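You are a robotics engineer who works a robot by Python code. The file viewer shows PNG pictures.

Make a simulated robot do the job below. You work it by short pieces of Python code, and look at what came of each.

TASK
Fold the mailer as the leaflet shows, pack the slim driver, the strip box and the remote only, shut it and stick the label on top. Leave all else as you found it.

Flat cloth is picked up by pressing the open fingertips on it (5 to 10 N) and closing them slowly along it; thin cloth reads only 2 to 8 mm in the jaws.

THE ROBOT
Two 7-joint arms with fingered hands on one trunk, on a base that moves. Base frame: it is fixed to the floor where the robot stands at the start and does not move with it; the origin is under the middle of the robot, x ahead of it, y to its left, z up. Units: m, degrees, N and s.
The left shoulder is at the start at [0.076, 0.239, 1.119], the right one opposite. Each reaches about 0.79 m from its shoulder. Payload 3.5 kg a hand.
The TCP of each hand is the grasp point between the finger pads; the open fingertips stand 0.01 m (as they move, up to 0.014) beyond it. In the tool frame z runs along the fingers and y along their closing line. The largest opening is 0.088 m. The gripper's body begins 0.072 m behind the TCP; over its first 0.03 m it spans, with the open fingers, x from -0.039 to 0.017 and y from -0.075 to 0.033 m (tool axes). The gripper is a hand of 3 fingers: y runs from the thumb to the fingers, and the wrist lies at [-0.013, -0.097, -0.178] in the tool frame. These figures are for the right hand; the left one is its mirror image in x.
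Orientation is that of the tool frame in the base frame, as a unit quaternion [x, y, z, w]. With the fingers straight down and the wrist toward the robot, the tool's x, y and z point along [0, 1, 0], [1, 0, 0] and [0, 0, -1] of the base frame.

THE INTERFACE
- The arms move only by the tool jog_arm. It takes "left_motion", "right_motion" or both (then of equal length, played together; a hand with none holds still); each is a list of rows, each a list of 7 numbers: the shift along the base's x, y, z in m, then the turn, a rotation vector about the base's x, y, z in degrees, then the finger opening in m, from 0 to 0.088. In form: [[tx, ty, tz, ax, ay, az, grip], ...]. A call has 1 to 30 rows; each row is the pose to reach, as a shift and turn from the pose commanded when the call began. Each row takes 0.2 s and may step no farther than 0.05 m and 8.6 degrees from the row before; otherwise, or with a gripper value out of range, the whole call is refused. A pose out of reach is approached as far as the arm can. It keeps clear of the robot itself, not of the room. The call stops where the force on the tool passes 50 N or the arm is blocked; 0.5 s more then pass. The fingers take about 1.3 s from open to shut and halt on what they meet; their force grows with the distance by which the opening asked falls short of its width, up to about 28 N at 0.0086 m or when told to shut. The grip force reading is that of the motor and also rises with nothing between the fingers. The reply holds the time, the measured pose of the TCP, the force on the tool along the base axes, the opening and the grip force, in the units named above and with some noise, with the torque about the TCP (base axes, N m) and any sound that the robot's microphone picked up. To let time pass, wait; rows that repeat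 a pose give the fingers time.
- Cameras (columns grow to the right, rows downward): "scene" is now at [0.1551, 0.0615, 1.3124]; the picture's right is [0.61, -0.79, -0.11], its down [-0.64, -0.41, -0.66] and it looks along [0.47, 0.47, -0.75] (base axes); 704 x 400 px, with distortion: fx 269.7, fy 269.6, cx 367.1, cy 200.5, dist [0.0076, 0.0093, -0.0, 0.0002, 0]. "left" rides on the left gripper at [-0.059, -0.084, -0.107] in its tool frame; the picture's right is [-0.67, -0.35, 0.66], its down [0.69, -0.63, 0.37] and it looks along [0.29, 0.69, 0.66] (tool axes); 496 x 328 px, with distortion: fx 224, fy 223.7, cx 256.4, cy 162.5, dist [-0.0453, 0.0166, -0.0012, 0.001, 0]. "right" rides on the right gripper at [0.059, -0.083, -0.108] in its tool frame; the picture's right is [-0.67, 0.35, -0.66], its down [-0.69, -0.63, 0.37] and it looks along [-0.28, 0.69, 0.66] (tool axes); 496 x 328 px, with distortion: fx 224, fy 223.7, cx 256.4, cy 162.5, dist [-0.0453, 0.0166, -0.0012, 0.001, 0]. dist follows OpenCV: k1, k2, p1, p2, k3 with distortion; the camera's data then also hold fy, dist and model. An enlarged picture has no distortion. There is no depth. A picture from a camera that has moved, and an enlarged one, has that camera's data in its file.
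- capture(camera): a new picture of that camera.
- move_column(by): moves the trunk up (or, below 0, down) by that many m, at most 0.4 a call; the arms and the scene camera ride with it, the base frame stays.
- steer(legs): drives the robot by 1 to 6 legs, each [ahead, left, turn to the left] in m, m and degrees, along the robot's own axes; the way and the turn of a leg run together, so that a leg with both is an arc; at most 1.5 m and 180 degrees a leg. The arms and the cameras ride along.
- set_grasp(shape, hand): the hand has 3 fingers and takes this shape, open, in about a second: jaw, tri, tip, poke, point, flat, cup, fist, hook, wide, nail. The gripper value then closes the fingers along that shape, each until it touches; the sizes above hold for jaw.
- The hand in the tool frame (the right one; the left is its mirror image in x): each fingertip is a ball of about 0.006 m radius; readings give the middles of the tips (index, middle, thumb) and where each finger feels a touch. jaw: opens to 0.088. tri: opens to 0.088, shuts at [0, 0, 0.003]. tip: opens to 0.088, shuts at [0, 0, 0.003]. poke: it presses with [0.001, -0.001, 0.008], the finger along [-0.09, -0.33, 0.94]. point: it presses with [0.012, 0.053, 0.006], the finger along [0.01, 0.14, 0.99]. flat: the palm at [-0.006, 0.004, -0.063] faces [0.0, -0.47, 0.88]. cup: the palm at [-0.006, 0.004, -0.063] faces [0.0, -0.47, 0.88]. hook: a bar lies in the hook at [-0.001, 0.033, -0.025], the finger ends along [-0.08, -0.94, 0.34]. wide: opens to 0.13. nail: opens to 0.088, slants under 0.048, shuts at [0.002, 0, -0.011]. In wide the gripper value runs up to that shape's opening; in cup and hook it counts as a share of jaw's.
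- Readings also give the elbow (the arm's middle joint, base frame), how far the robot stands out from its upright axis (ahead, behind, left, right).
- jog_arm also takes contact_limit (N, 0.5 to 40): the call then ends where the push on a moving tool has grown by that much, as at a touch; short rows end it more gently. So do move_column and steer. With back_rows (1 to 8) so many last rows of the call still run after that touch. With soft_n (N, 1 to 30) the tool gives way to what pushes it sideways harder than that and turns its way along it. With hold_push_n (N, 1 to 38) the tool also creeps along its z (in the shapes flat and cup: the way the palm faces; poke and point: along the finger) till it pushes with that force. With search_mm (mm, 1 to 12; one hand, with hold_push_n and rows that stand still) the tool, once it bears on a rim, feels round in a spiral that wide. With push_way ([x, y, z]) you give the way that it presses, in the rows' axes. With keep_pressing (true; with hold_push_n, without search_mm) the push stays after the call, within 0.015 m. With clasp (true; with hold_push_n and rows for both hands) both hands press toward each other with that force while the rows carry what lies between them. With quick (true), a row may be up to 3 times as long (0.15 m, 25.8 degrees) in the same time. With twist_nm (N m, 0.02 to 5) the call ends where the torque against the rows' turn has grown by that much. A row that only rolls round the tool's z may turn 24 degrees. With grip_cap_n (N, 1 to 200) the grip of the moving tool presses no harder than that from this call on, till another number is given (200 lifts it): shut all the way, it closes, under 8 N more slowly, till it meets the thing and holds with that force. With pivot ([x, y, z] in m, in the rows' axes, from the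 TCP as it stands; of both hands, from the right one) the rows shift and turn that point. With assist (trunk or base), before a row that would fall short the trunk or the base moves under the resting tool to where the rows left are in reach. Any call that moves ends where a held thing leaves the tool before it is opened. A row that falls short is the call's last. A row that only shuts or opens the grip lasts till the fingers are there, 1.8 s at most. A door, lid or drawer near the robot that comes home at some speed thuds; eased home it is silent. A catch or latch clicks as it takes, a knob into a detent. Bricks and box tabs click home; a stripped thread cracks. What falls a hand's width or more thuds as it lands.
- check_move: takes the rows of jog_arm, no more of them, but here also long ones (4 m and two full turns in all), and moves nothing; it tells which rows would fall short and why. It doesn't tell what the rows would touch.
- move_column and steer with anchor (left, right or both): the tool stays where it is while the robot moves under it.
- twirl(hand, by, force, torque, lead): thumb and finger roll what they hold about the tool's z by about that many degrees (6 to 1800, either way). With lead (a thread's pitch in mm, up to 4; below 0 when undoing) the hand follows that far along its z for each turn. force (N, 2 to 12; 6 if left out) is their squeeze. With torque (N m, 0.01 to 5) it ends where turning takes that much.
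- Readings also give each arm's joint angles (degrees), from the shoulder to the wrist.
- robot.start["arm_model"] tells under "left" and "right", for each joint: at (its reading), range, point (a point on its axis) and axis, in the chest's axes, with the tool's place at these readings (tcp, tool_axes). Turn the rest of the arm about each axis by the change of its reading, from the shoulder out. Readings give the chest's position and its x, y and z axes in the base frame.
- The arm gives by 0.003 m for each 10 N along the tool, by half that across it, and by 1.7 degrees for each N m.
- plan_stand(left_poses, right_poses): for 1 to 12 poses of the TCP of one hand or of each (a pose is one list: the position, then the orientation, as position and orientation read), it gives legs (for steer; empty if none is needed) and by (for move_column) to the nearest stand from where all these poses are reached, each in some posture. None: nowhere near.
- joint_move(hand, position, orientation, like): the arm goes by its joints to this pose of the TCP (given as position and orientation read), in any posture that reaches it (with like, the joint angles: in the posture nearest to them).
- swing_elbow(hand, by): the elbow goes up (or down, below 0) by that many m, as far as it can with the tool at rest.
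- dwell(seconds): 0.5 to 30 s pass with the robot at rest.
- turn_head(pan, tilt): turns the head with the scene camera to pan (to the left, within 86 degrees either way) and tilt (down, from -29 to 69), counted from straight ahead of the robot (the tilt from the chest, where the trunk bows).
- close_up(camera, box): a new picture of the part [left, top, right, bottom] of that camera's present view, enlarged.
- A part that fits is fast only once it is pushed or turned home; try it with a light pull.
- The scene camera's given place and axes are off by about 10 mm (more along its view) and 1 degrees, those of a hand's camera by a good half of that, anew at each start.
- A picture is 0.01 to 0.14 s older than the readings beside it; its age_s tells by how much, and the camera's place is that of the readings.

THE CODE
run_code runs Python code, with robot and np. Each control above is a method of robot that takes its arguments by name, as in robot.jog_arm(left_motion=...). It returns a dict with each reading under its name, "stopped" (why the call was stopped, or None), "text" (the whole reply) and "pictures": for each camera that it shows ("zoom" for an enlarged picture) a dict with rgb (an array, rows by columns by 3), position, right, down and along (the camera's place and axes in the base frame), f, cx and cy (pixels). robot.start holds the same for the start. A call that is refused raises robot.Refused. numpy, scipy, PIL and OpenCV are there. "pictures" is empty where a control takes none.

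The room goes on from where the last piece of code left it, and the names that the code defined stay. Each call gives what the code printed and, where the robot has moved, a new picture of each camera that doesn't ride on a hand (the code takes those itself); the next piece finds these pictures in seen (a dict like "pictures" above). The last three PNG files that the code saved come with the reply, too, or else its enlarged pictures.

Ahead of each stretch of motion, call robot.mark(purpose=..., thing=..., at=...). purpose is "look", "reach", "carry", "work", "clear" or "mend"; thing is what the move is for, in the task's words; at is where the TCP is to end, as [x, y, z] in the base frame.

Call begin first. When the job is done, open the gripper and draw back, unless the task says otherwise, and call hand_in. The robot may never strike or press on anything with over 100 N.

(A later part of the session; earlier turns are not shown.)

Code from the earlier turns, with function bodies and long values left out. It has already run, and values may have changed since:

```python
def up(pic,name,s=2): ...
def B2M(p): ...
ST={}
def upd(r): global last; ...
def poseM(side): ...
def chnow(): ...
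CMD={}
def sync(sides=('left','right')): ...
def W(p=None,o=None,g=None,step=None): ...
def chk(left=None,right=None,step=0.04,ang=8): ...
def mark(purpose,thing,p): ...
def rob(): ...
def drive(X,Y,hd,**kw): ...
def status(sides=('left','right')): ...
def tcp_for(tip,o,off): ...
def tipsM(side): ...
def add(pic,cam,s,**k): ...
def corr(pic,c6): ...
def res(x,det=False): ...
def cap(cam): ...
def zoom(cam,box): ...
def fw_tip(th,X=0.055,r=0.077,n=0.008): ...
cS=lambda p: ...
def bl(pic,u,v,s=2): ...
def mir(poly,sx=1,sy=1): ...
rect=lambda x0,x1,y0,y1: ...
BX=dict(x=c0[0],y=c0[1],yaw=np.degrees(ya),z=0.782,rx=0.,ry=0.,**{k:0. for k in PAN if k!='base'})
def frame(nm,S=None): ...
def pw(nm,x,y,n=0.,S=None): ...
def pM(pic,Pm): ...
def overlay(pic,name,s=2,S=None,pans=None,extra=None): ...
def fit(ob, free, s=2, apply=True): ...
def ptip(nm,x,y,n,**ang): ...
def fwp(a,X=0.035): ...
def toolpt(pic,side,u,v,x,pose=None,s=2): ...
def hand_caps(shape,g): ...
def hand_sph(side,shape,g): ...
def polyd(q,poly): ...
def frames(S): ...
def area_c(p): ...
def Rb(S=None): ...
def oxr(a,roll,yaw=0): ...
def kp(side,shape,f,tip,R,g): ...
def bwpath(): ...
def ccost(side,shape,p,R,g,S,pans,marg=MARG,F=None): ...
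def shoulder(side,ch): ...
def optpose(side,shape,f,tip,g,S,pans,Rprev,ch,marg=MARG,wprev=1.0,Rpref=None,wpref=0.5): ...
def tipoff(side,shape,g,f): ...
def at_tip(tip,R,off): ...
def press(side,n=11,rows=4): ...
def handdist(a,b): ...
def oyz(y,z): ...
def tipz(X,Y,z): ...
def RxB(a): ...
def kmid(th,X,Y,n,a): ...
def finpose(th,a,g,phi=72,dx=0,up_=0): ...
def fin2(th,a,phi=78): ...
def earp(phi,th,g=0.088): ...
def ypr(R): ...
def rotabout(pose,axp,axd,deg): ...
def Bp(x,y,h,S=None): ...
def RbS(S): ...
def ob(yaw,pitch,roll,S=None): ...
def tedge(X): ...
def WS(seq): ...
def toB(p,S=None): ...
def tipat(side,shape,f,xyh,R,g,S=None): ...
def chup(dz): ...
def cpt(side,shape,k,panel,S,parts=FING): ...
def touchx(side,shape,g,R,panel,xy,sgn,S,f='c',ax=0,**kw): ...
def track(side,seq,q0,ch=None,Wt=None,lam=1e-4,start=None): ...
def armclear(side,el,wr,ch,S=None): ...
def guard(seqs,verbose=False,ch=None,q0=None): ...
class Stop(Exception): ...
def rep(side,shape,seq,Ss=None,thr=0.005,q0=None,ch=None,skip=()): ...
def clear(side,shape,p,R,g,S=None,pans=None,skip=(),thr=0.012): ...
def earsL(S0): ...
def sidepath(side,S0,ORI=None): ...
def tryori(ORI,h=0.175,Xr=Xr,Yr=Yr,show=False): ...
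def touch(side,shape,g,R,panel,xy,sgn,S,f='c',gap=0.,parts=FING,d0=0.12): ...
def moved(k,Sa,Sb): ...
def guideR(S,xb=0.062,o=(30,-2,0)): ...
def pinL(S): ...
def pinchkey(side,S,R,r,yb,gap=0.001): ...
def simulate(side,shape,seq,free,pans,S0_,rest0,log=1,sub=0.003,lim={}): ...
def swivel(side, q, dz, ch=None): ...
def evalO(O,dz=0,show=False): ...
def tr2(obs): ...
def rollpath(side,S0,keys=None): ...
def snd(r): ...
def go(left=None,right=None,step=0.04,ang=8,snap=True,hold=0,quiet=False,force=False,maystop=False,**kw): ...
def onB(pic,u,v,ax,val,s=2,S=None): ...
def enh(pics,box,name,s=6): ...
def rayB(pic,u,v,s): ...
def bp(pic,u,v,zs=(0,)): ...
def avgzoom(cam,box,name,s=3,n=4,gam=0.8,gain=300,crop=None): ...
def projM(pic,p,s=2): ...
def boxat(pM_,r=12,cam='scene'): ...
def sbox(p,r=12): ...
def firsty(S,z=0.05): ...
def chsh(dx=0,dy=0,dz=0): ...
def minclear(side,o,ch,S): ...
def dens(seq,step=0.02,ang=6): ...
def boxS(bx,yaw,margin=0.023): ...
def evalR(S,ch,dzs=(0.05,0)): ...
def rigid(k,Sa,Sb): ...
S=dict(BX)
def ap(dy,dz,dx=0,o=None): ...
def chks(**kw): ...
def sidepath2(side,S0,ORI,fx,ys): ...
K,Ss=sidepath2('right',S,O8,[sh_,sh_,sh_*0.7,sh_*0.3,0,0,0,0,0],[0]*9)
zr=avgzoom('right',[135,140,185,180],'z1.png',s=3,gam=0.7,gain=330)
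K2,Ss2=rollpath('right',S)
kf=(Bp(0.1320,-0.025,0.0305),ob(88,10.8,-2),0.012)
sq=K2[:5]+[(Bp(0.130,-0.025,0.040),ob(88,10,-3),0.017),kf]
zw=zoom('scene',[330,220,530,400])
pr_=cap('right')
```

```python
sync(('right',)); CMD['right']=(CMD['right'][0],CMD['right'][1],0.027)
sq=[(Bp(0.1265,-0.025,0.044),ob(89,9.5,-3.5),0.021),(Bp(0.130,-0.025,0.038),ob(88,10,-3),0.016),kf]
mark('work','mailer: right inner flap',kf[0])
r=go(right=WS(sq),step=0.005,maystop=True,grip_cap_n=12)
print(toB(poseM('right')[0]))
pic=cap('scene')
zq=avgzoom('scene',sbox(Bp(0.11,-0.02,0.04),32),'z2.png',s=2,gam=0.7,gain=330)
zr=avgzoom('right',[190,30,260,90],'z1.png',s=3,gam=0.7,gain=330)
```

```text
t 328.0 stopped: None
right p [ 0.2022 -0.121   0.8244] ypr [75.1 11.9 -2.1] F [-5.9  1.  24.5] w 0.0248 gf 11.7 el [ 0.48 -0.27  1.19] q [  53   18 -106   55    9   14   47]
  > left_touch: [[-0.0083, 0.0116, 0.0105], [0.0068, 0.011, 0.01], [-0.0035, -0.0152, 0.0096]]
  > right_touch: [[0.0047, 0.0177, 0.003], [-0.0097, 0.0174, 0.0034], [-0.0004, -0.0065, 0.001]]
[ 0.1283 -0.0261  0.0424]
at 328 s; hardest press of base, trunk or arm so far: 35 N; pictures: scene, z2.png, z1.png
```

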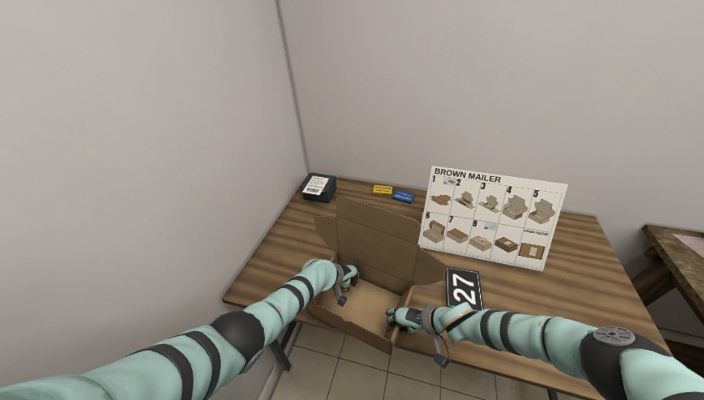

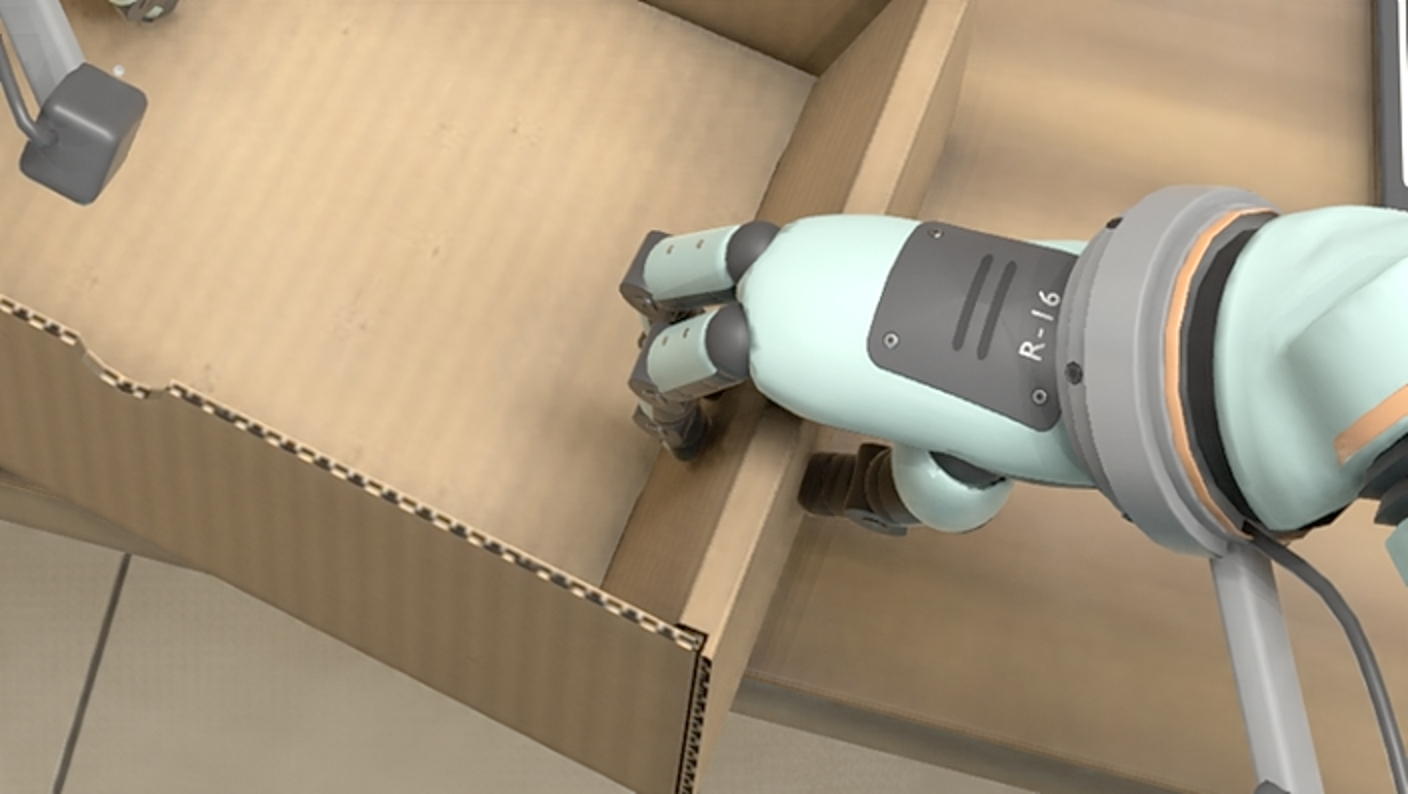

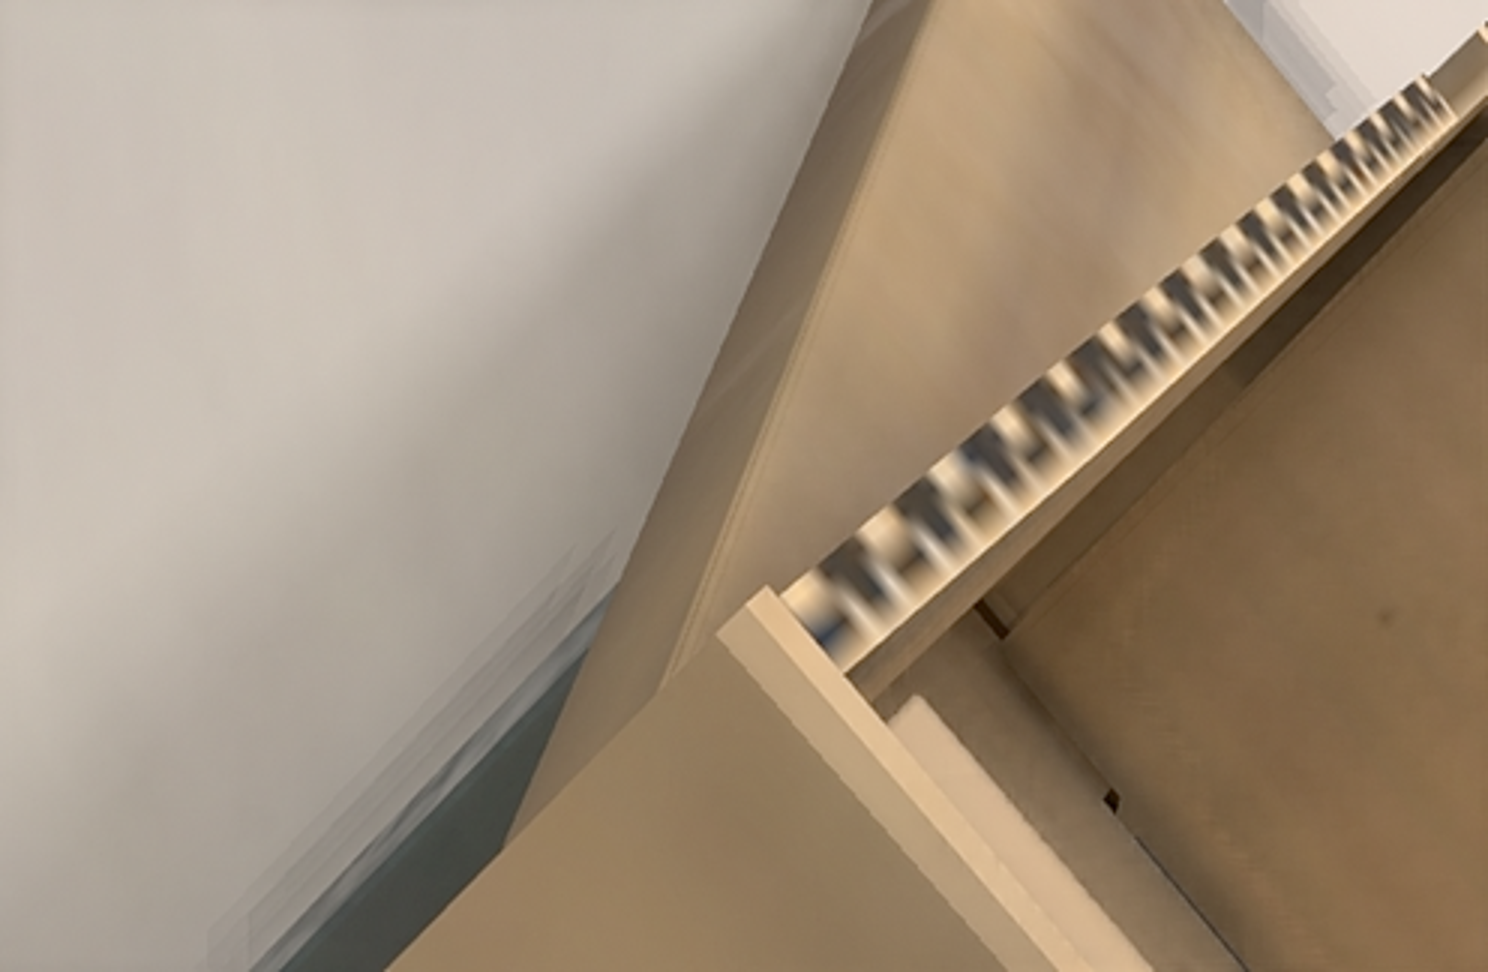

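```python
tg=Bp(0.1315,-0.025,0.0440)
mark('work','mailer: right inner flap',tg)
r=go(right=[W(Bp(0.130,-0.025,0.042),ob(88,10.8,-2),0.014,step=0.006),W(tg,ob(88,10.8,-2),0.0,step=0.002)],hold=3,maystop=True,grip_cap_n=22)
print(toB(poseM('right')[0]))
pic=cap('scene')
zq=avgzoom('scene',sbox(Bp(0.11,-0.02,0.04),32),'z2.png',s=2,gam=0.7,gain=330)
zr=avgzoom('right',[190,30,260,90],'z1.png',s=3,gam=0.7,gain=330)
```

```text
t 329.5 stopped: None
right p [ 0.2043 -0.1199  0.8274] ypr [75.1 11.1 -2.1] F [-7.2  2.  -1.5] w 0.0197 gf 21.7 el [ 0.48 -0.26  1.2 ] q [  54   20 -106   57   10   12   48]
  > left_touch: [[-0.0082, 0.0111, 0.0099], [0.011, 0.043, -0.0258], [-0.0048, -0.0146, 0.0094]]
  > right_touch: [[0.0043, 0.0146, 0.0041], [-0.0099, 0.0161, 0.0037], [0.0002, -0.0069, 0.0013]]
[ 0.13   -0.0246  0.0454]
at 330 s; hardest press of base, trunk or arm so far: 35 N; pictures: scene, z2.png, z1.png
```

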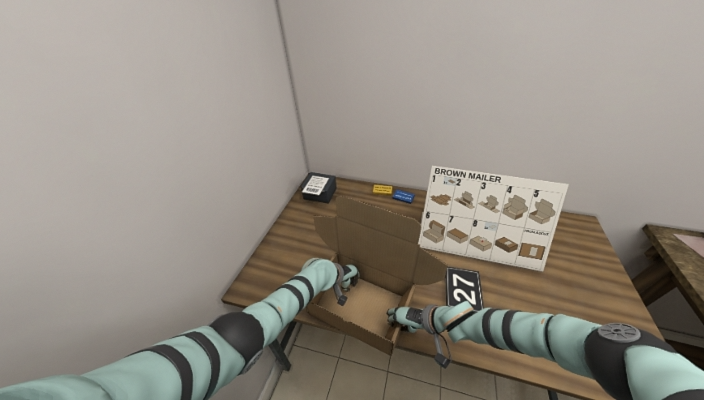

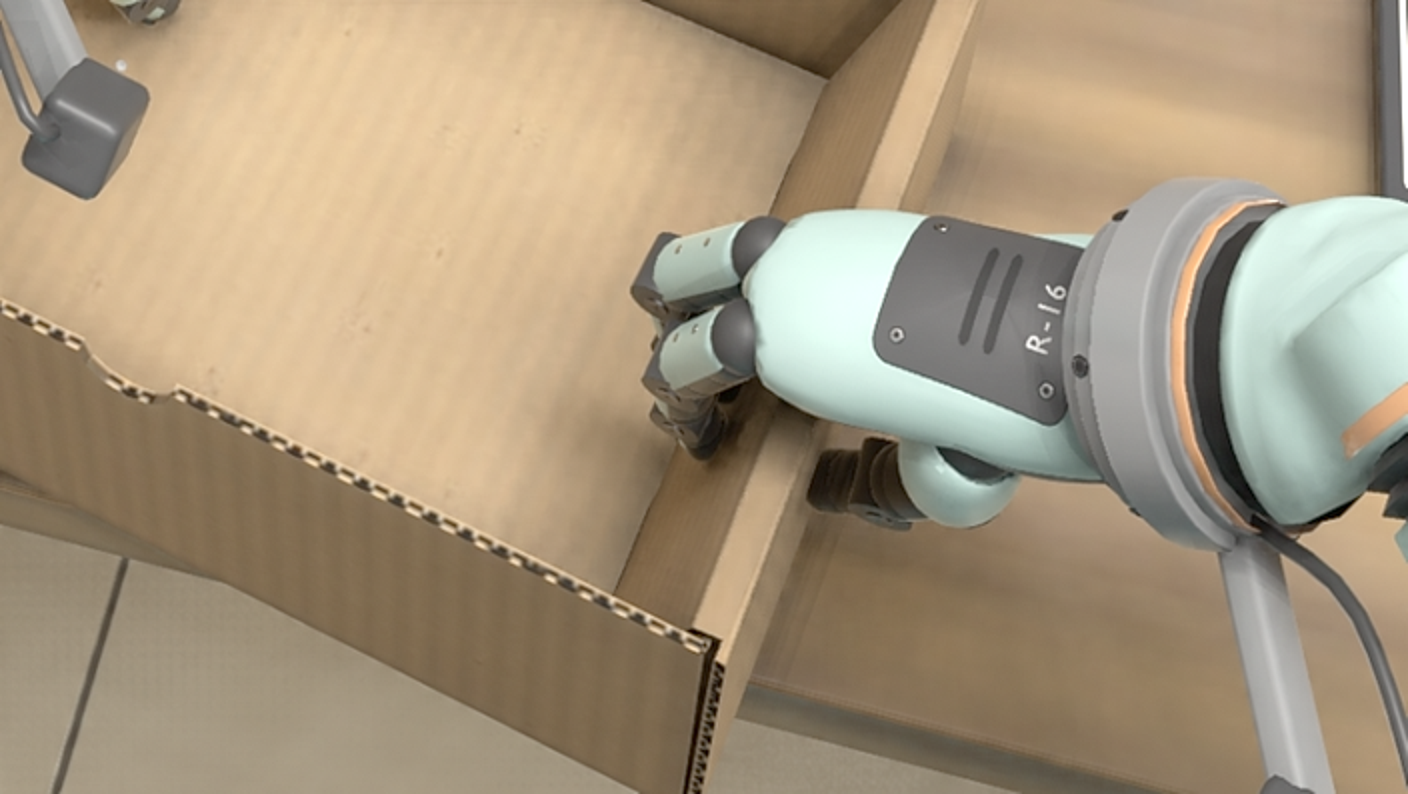

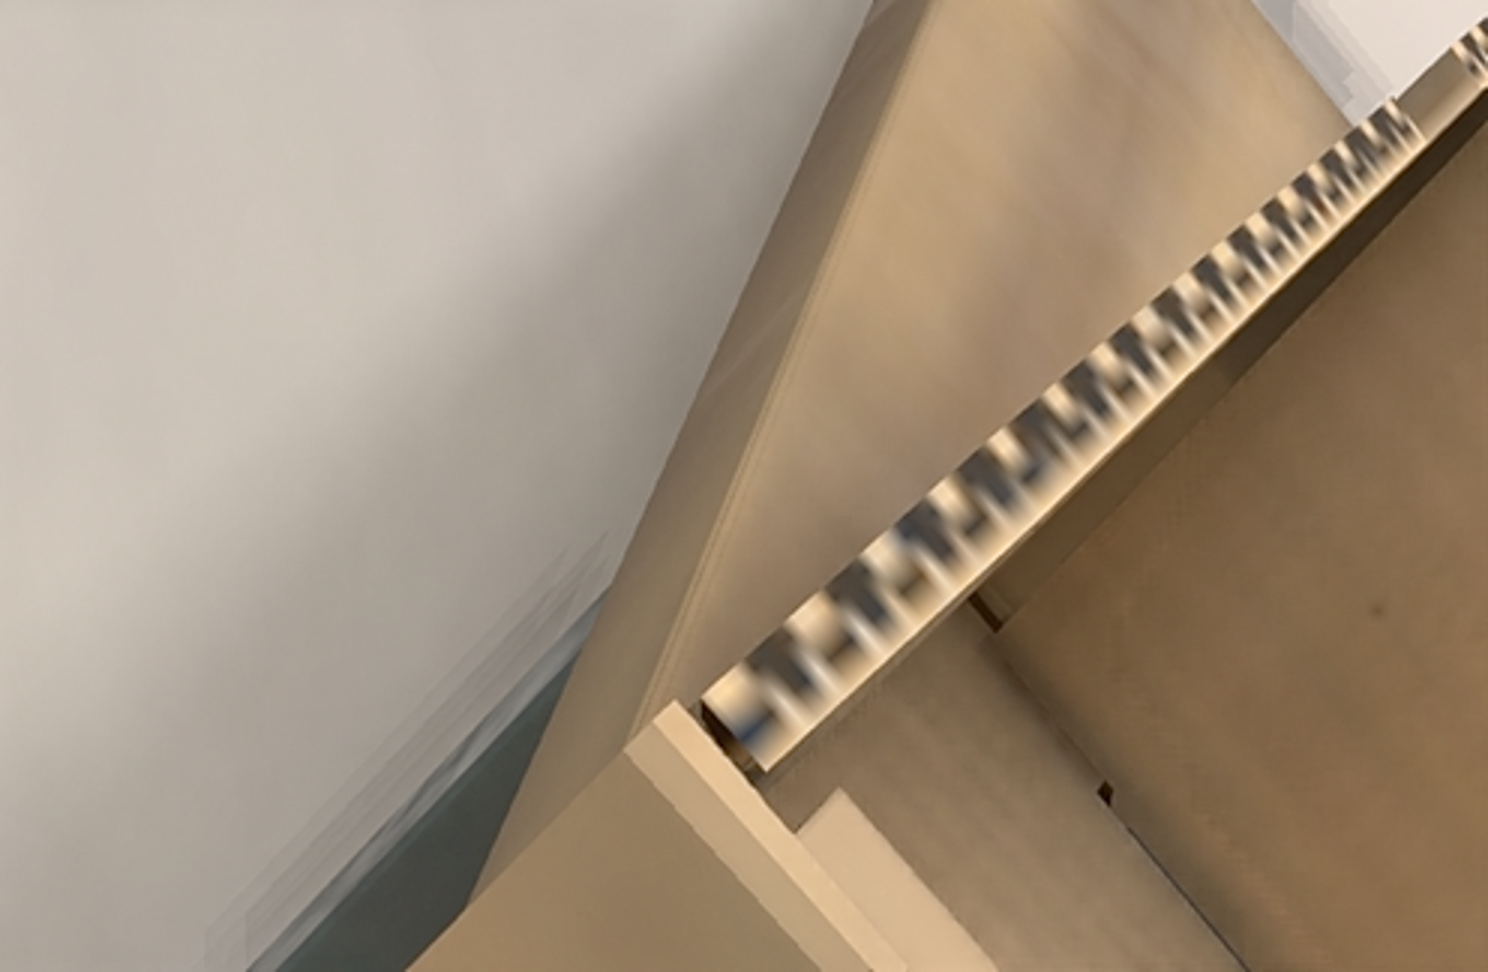

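```python
tg=Bp(0.1320,-0.025,0.0452)
mark('work','mailer: right inner flap',tg)
r=go(right=[W(tg,ob(88,21,-2),0.0,step=0.002)],ang=2.0,hold=3,maystop=True,grip_cap_n=27)
print(toB(poseM('right')[0]))
pic=cap('scene')
zq=avgzoom('scene',sbox(Bp(0.11,-0.02,0.04),32),'z2.png',s=2,gam=0.7,gain=330)
```

```text
t 331.8 stopped: None
right p [ 0.2065 -0.1201  0.8265] ypr [74.9 20.5 -2. ] F [-2.9  0.  -3.4] w 0.018 gf 26.9 el [ 0.5  -0.29  1.17] q [ 46  21 -96  53   5  23  36]
  > left_touch: [[-0.008, 0.0127, 0.01], [0.0069, 0.0098, 0.0103], [-0.0026, -0.0161, 0.0092]]
  > right_touch: [[0.0017, 0.0141, 0.0033], [-0.0104, 0.015, 0.0032], [-0.0009, -0.0054, 0.0009]]
[ 0.1322 -0.0243  0.0445]
at 332 s; hardest press of base, trunk or arm so far: 35 N; pictures: scene, z2.png
```

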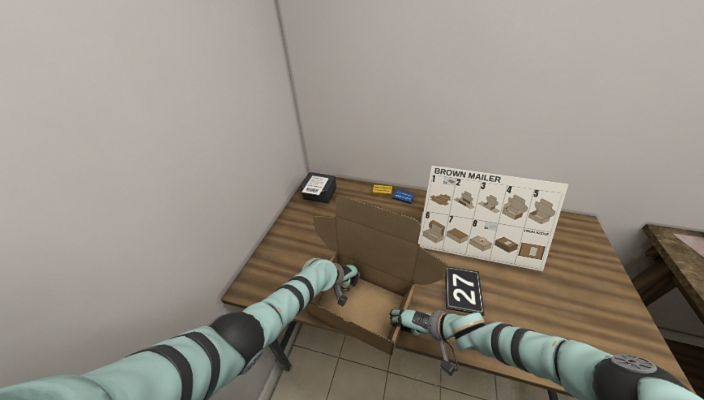

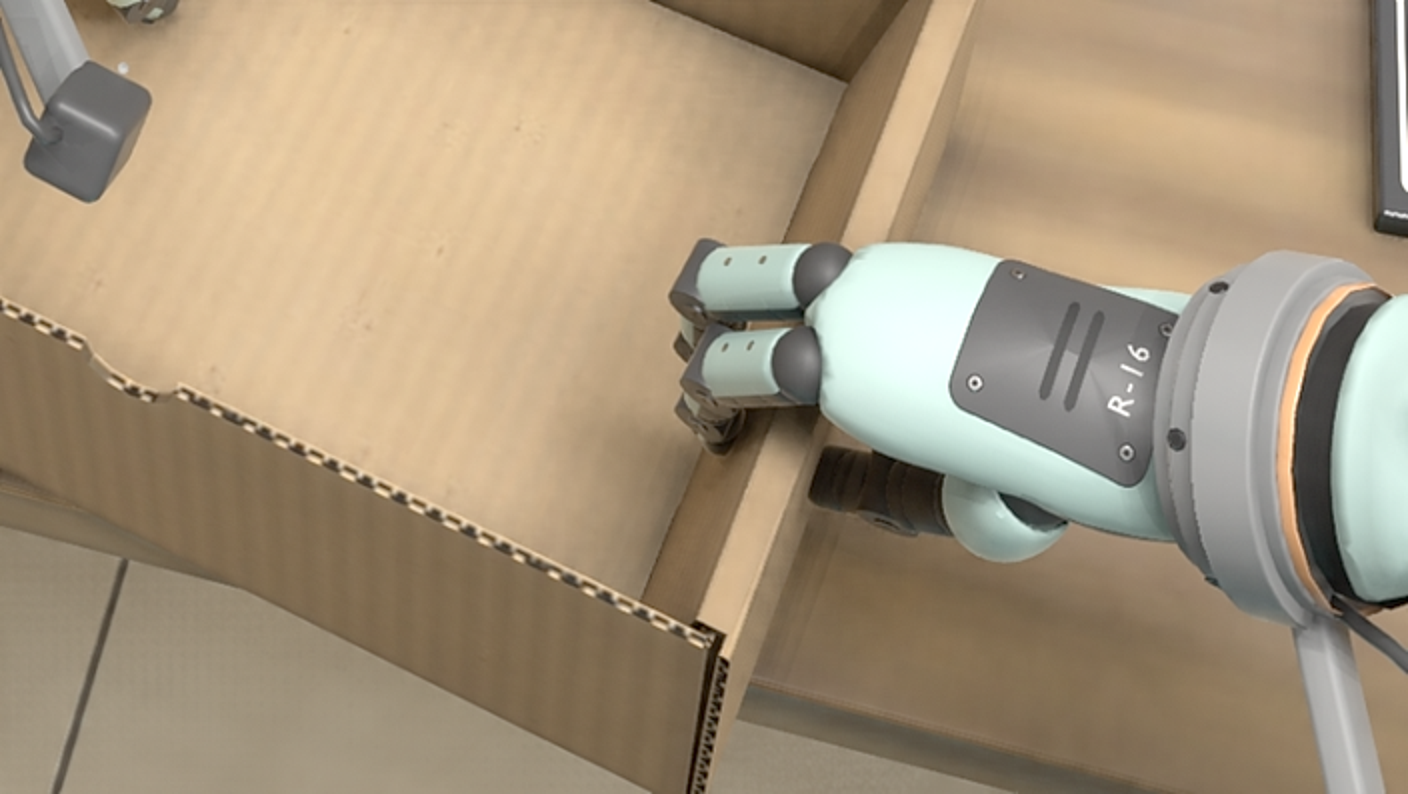

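```python
print('foot',bp(zq,646,597,(0.001,)),bp(zq,790,225,(0.001,)),bp(zq,847,82,(0.001,)))
print('strip in',bp(zq,693,620,(0.088,)),bp(zq,845,235,(0.088,)),'out',bp(zq,726,660,(0.087,)),bp(zq,880,238,(0.087,)),bp(zq,975,5,(0.087,)))
print('wall foot',bp(zq,740,715,(-0.002,)),bp(zq,915,240,(-0.002,)))
z1=avgzoom('scene',sbox(Bp(0.12,-0.07,0.07),11),'z1.png',s=2,gam=0.7,gain=330)
z2=avgzoom('scene',sbox(Bp(0.12,0.06,0.05),14),'z2.png',s=2,gam=0.7,gain=330)
pr_=cap('right'); up(pr_,'r.png',3)
print(ST['right_moment'],ST['right_force'])
```

```text
foot [array([109.6, -48.7,   1. ])] [array([107.9,  46.7,   1. ])] [array([107.6,  88. ,   1. ])]
strip in [array([128.6, -81.2,  88. ])] [array([128.5,   6.7,  88. ])] out [array([137.2, -85. ,  87. ])] [array([135.4,   9.9,  87. ])] [array([136.4,  71.5,  87. ])]
wall foot [array([137.5, -61.5,  -2. ])] [array([136.4,  57.9,  -2. ])]
[-0.12, -0.04, 0.08] [-1.2, 2.6, -3.4]
at 332 s; hardest press of base, trunk or arm so far: 35 N; pictures: z1.png, z2.png, r.png
```

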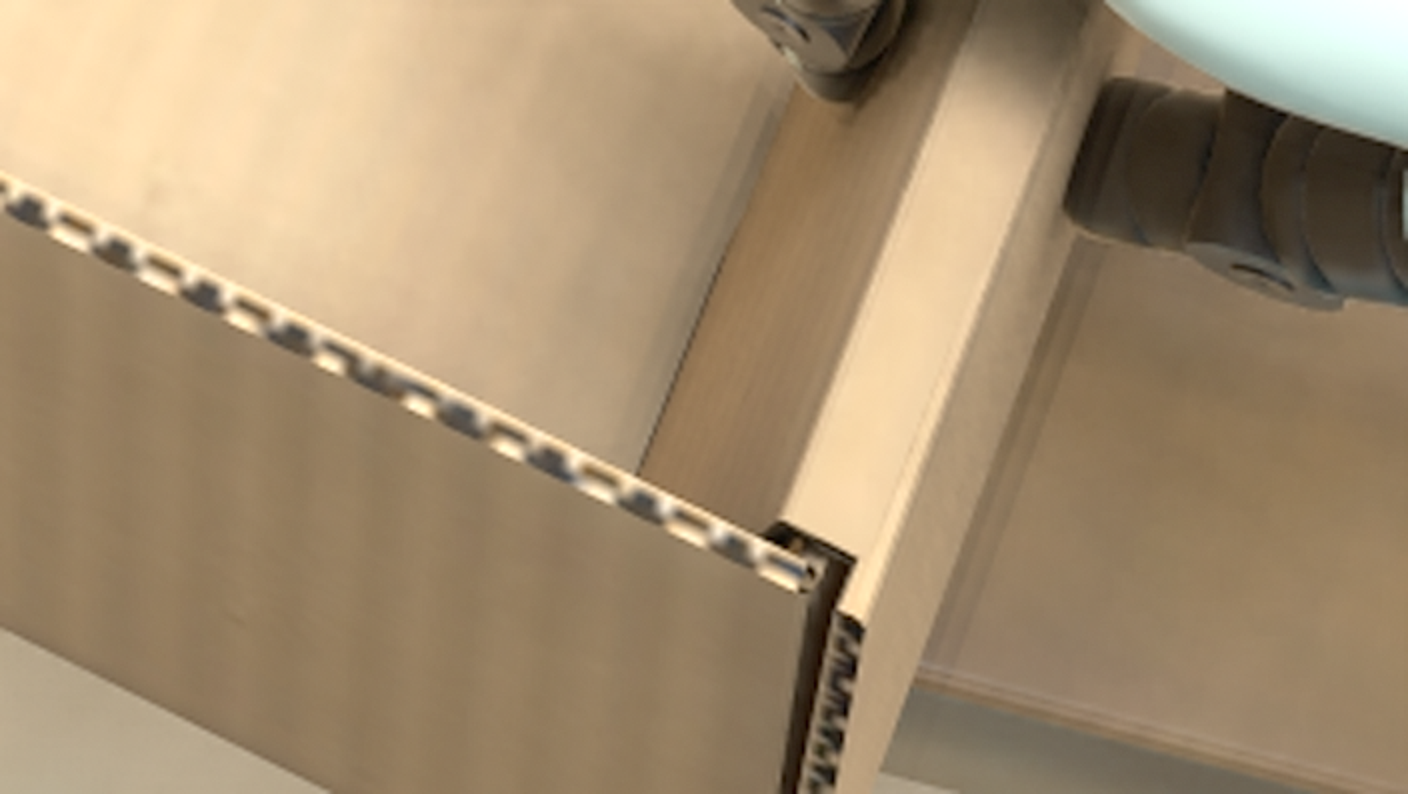

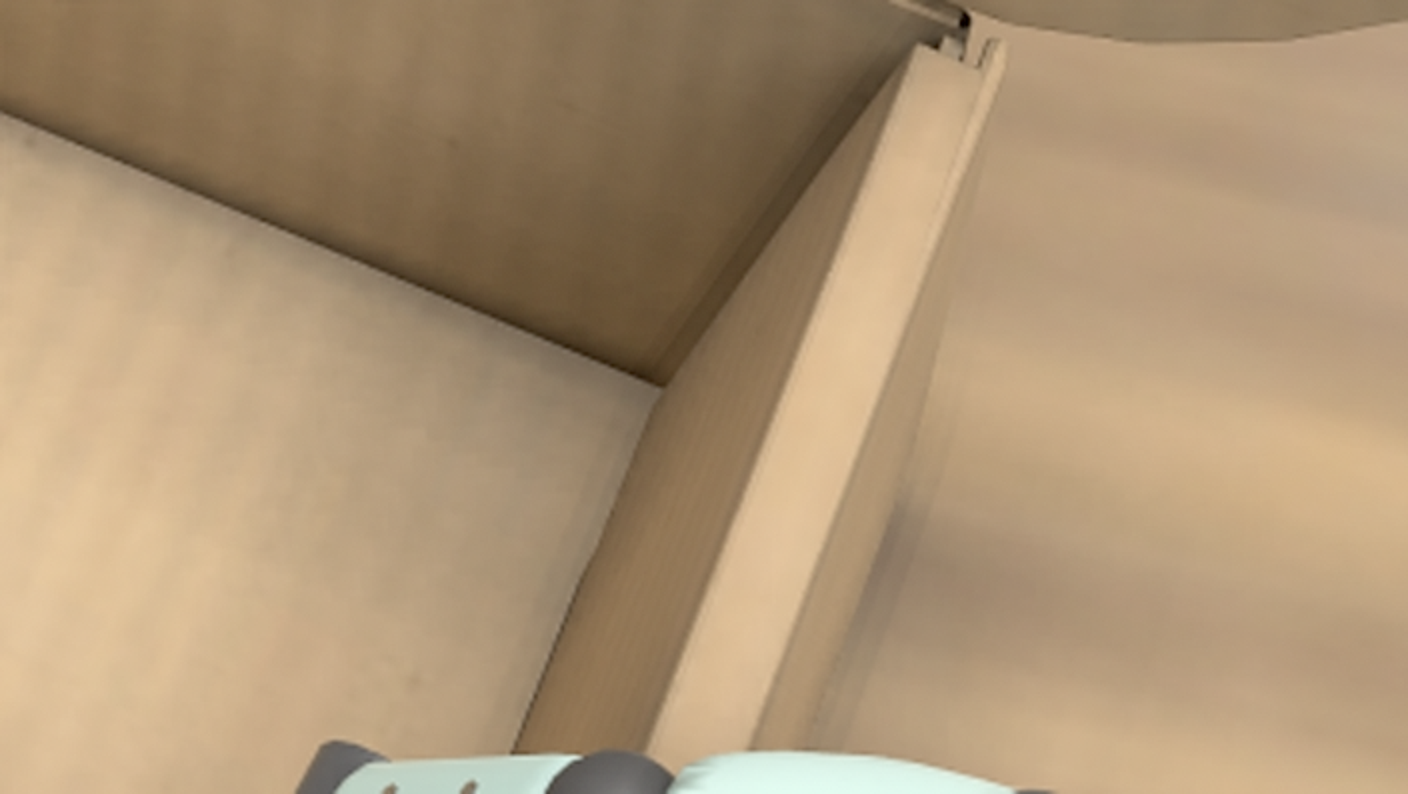

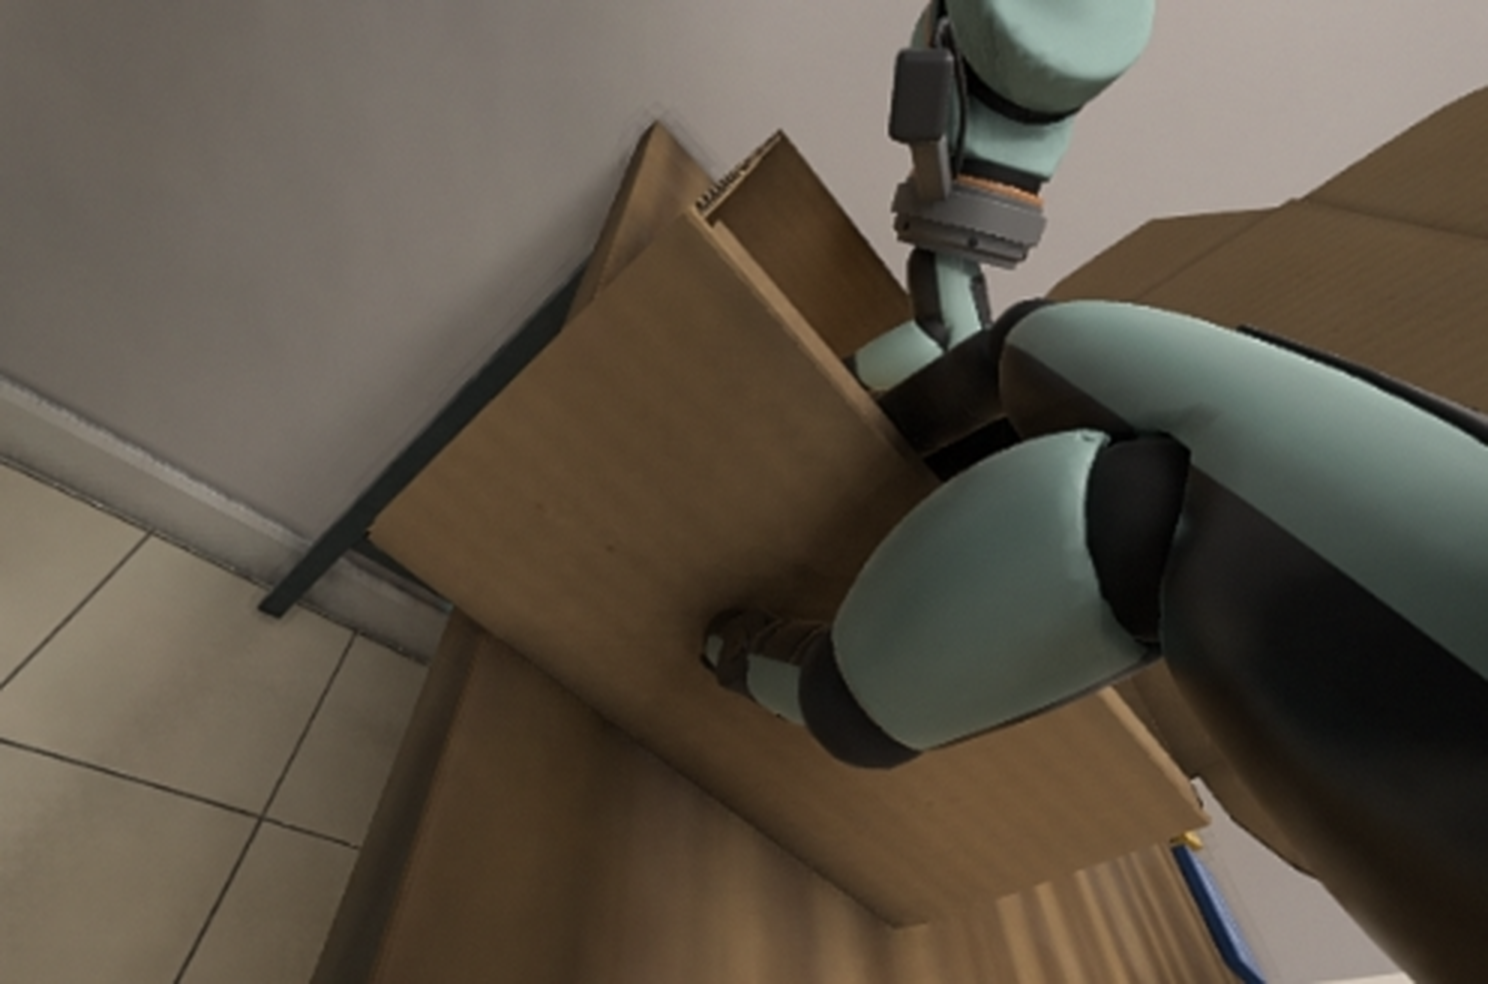

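```python
Sx=dict(BX); Sx.update(sR=89,tR=90,iR=78)
for pit,z in ((3,0.036),(6,0.036),(18,0.036)):
    print(pit,clear('right','jaw',Bp(0.1305 if pit<10 else 0.132,-0.025,z),ob(88,pit,-2),0.018,Sx,thr=0.006))
tg=Bp(0.1305,-0.025,0.0365)
mark('work','mailer: right inner flap',tg)
r=go(right=[W(CMD['right'][0],CMD['right'][1],0.021),W(tg,ob(88,4,-2),0.021,step=0.003)],ang=4.0,maystop=True,grip_cap_n=3)
print(toB(poseM('right')[0]))
```

```text
3 {('ttip', 'sR'): 3.0, ('mid', 'iR'): 4.3, ('itip', 'iR'): -7.2, ('mtip', 'iR'): -7.6, ('index', 'iR'): 4.7}
6 {('ttip', 'sR'): 2.7, ('mid', 'iR'): 3.9, ('itip', 'iR'): -6.9, ('mtip', 'iR'): -7.3, ('index', 'iR'): 4.3}
18 {('itip', 'eFR'): 5.2, ('mtip', 'eFR'): 4.7, ('ttip', 'sR'): 3.0, ('mid', 'tR'): 4.9, ('mid', 'iR'): 0.5, ('itip', 'iR'): -7.7, ('mtip', 'iR'): -7.3, ('index', 'iR'): 0.9}
t 334.5 stopped: None
right p [ 0.2035 -0.1199  0.8212] ypr [74.8  4.3 -2. ] F [-4.3  0.7  5.4] w 0.0215 gf 0.0 el [ 0.45 -0.25  1.22] q [  60   15 -116   56   14    8   58]
  > left_touch: [[-0.0084, 0.0129, 0.0099], [0.0116, 0.0425, -0.0256], [-0.0032, -0.0153, 0.0102]]
  > right_touch: [[0.0049, 0.0141, 0.004], [-0.0095, 0.0147, 0.0033], -]
[ 0.1293 -0.0248  0.0392]
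at 334 s; hardest press of base, trunk or arm so far: 35 N; pictures: scene
```

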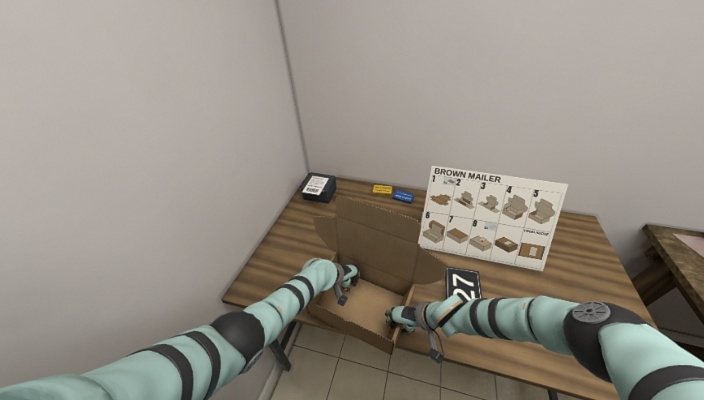

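```python
tg=Bp(0.1322,-0.025,0.0392)
mark('work','mailer: right inner flap',tg)
r=go(right=[W(Bp(0.130,-0.025,0.0400),ob(88,4,-2),0.0,step=0.002),W(tg,ob(88,18,-2),0.0)],ang=2.0,hold=2,maystop=True,grip_cap_n=200)
print(toB(poseM('right')[0]))
pic=cap('scene')
zq=avgzoom('scene',sbox(Bp(0.11,-0.02,0.04),32),'z2.png',s=2,gam=0.7,gain=330)
```

```text
t 337.2 stopped: None
right p [ 0.2077 -0.1181  0.8227] ypr [74.9 16.8 -2.2] F [-0.4  2.1 -0.5] w 0.0097 gf 28.2 el [ 0.49 -0.28  1.18] q [ 48  20 -99  53   6  19  41]
  > left_touch: [[-0.0073, 0.0118, 0.0102], [0.0114, 0.0419, -0.0259], [-0.0026, -0.0147, 0.01]]
  > right_touch: [[0.0109, 0.0063, 0.0004], [-0.0096, 0.0083, 0.0009], [0.0019, -0.003, 0.0023]]
[ 0.1329 -0.022   0.0407]
at 337 s; hardest press of base, trunk or arm so far: 35 N; pictures: scene, z2.png
```

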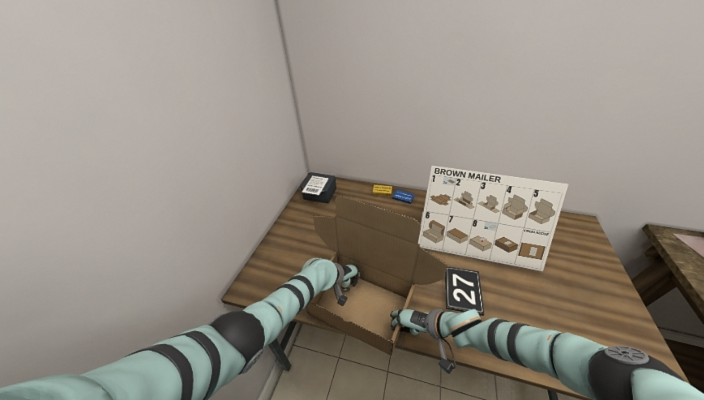

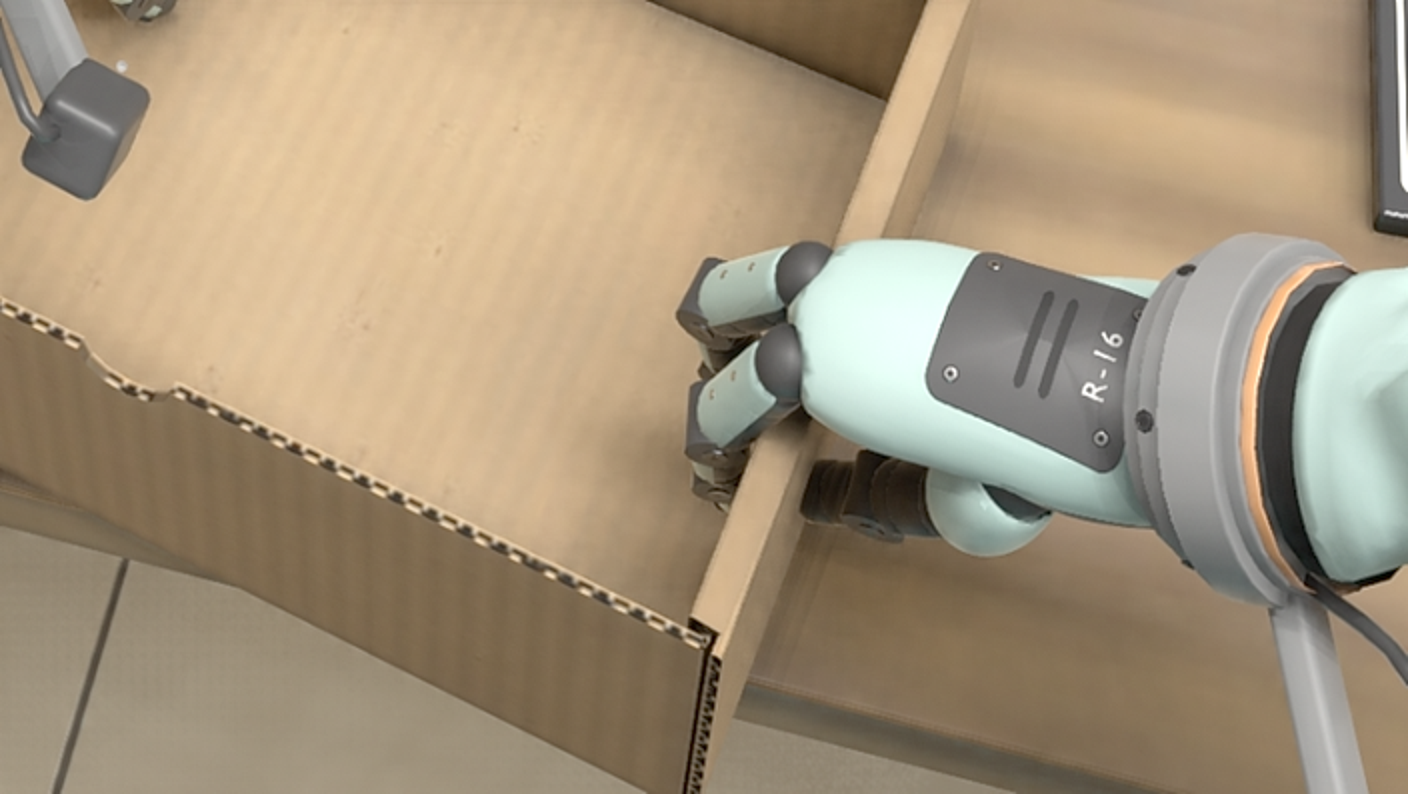

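```python
tg=Bp(0.1322,-0.024,0.029)
mark('work','mailer: right inner flap tabs',tg)
r=go(right=[W(tg,ob(88,11,-2),0.0,step=0.003)],ang=2.0,maystop=True,grip_cap_n=5)
print(snd(r),toB(poseM('right')[0]))
r=robot.jog_arm(right_motion=[[0,0,0,0,0,0,0.0]]*7,hold_push_n=33,push_way=[0,0,-1])
upd(r); print(snd(r)); status(); print(toB(poseM('right')[0]))
pic=cap('scene')
zq=avgzoom('scene',sbox(Bp(0.11,-0.02,0.04),32),'z2.png',s=2,gam=0.7,gain=330)
```

```text
t 338.6 stopped: None
right p [ 0.2082 -0.1189  0.8146] ypr [74.8 11.6 -2.1] F [ 0.7 -3.6  2.9] w 0.0127 gf 5.3 el [ 0.47 -0.27  1.19] q [  52   18 -105   52    8   15   48]
  > left_touch: [-, [0.0099, 0.0424, -0.0267], [-0.0019, -0.0148, 0.0102]]
  > right_touch: [[0.0042, 0.0074, 0.0011], [-0.0095, 0.0083, 0.0011], [0.0007, -0.0015, 0.0023]]
  > heard: click, click
  !! ['heard: click, click']
['heard: click, click'] [ 0.1336 -0.0227  0.0326]
[]
t 340.7 stopped: None
left p [ 0.0357 -0.0136  0.7937] ypr [-25.1   0.2   0.3] F [-0.4  2.7 20.7] w 0.0101 gf 0.0 el [-0.05 -0.33  1.13] q [ 32   8 -17  32  49 -31 -23]
right p [ 0.2068 -0.1167  0.8054] ypr [74.7 11.4 -1.5] F [ 2.8 -0.1 29.8] w 0.0126 gf 4.8 el [ 0.46 -0.27  1.18] q [  52   15 -106   46    7   18   48]
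  > left_touch: [[-0.0089, 0.0131, 0.0095], -, [-0.0027, -0.0138, 0.0093]]
  > right_touch: [[0.0084, 0.0189, -0.0601], -, [0.0002, -0.0034, 0.0018]]
[ 0.1317 -0.0209  0.0234]
at 341 s; hardest press of base, trunk or arm so far: 35 N; pictures: scene, z2.png
```

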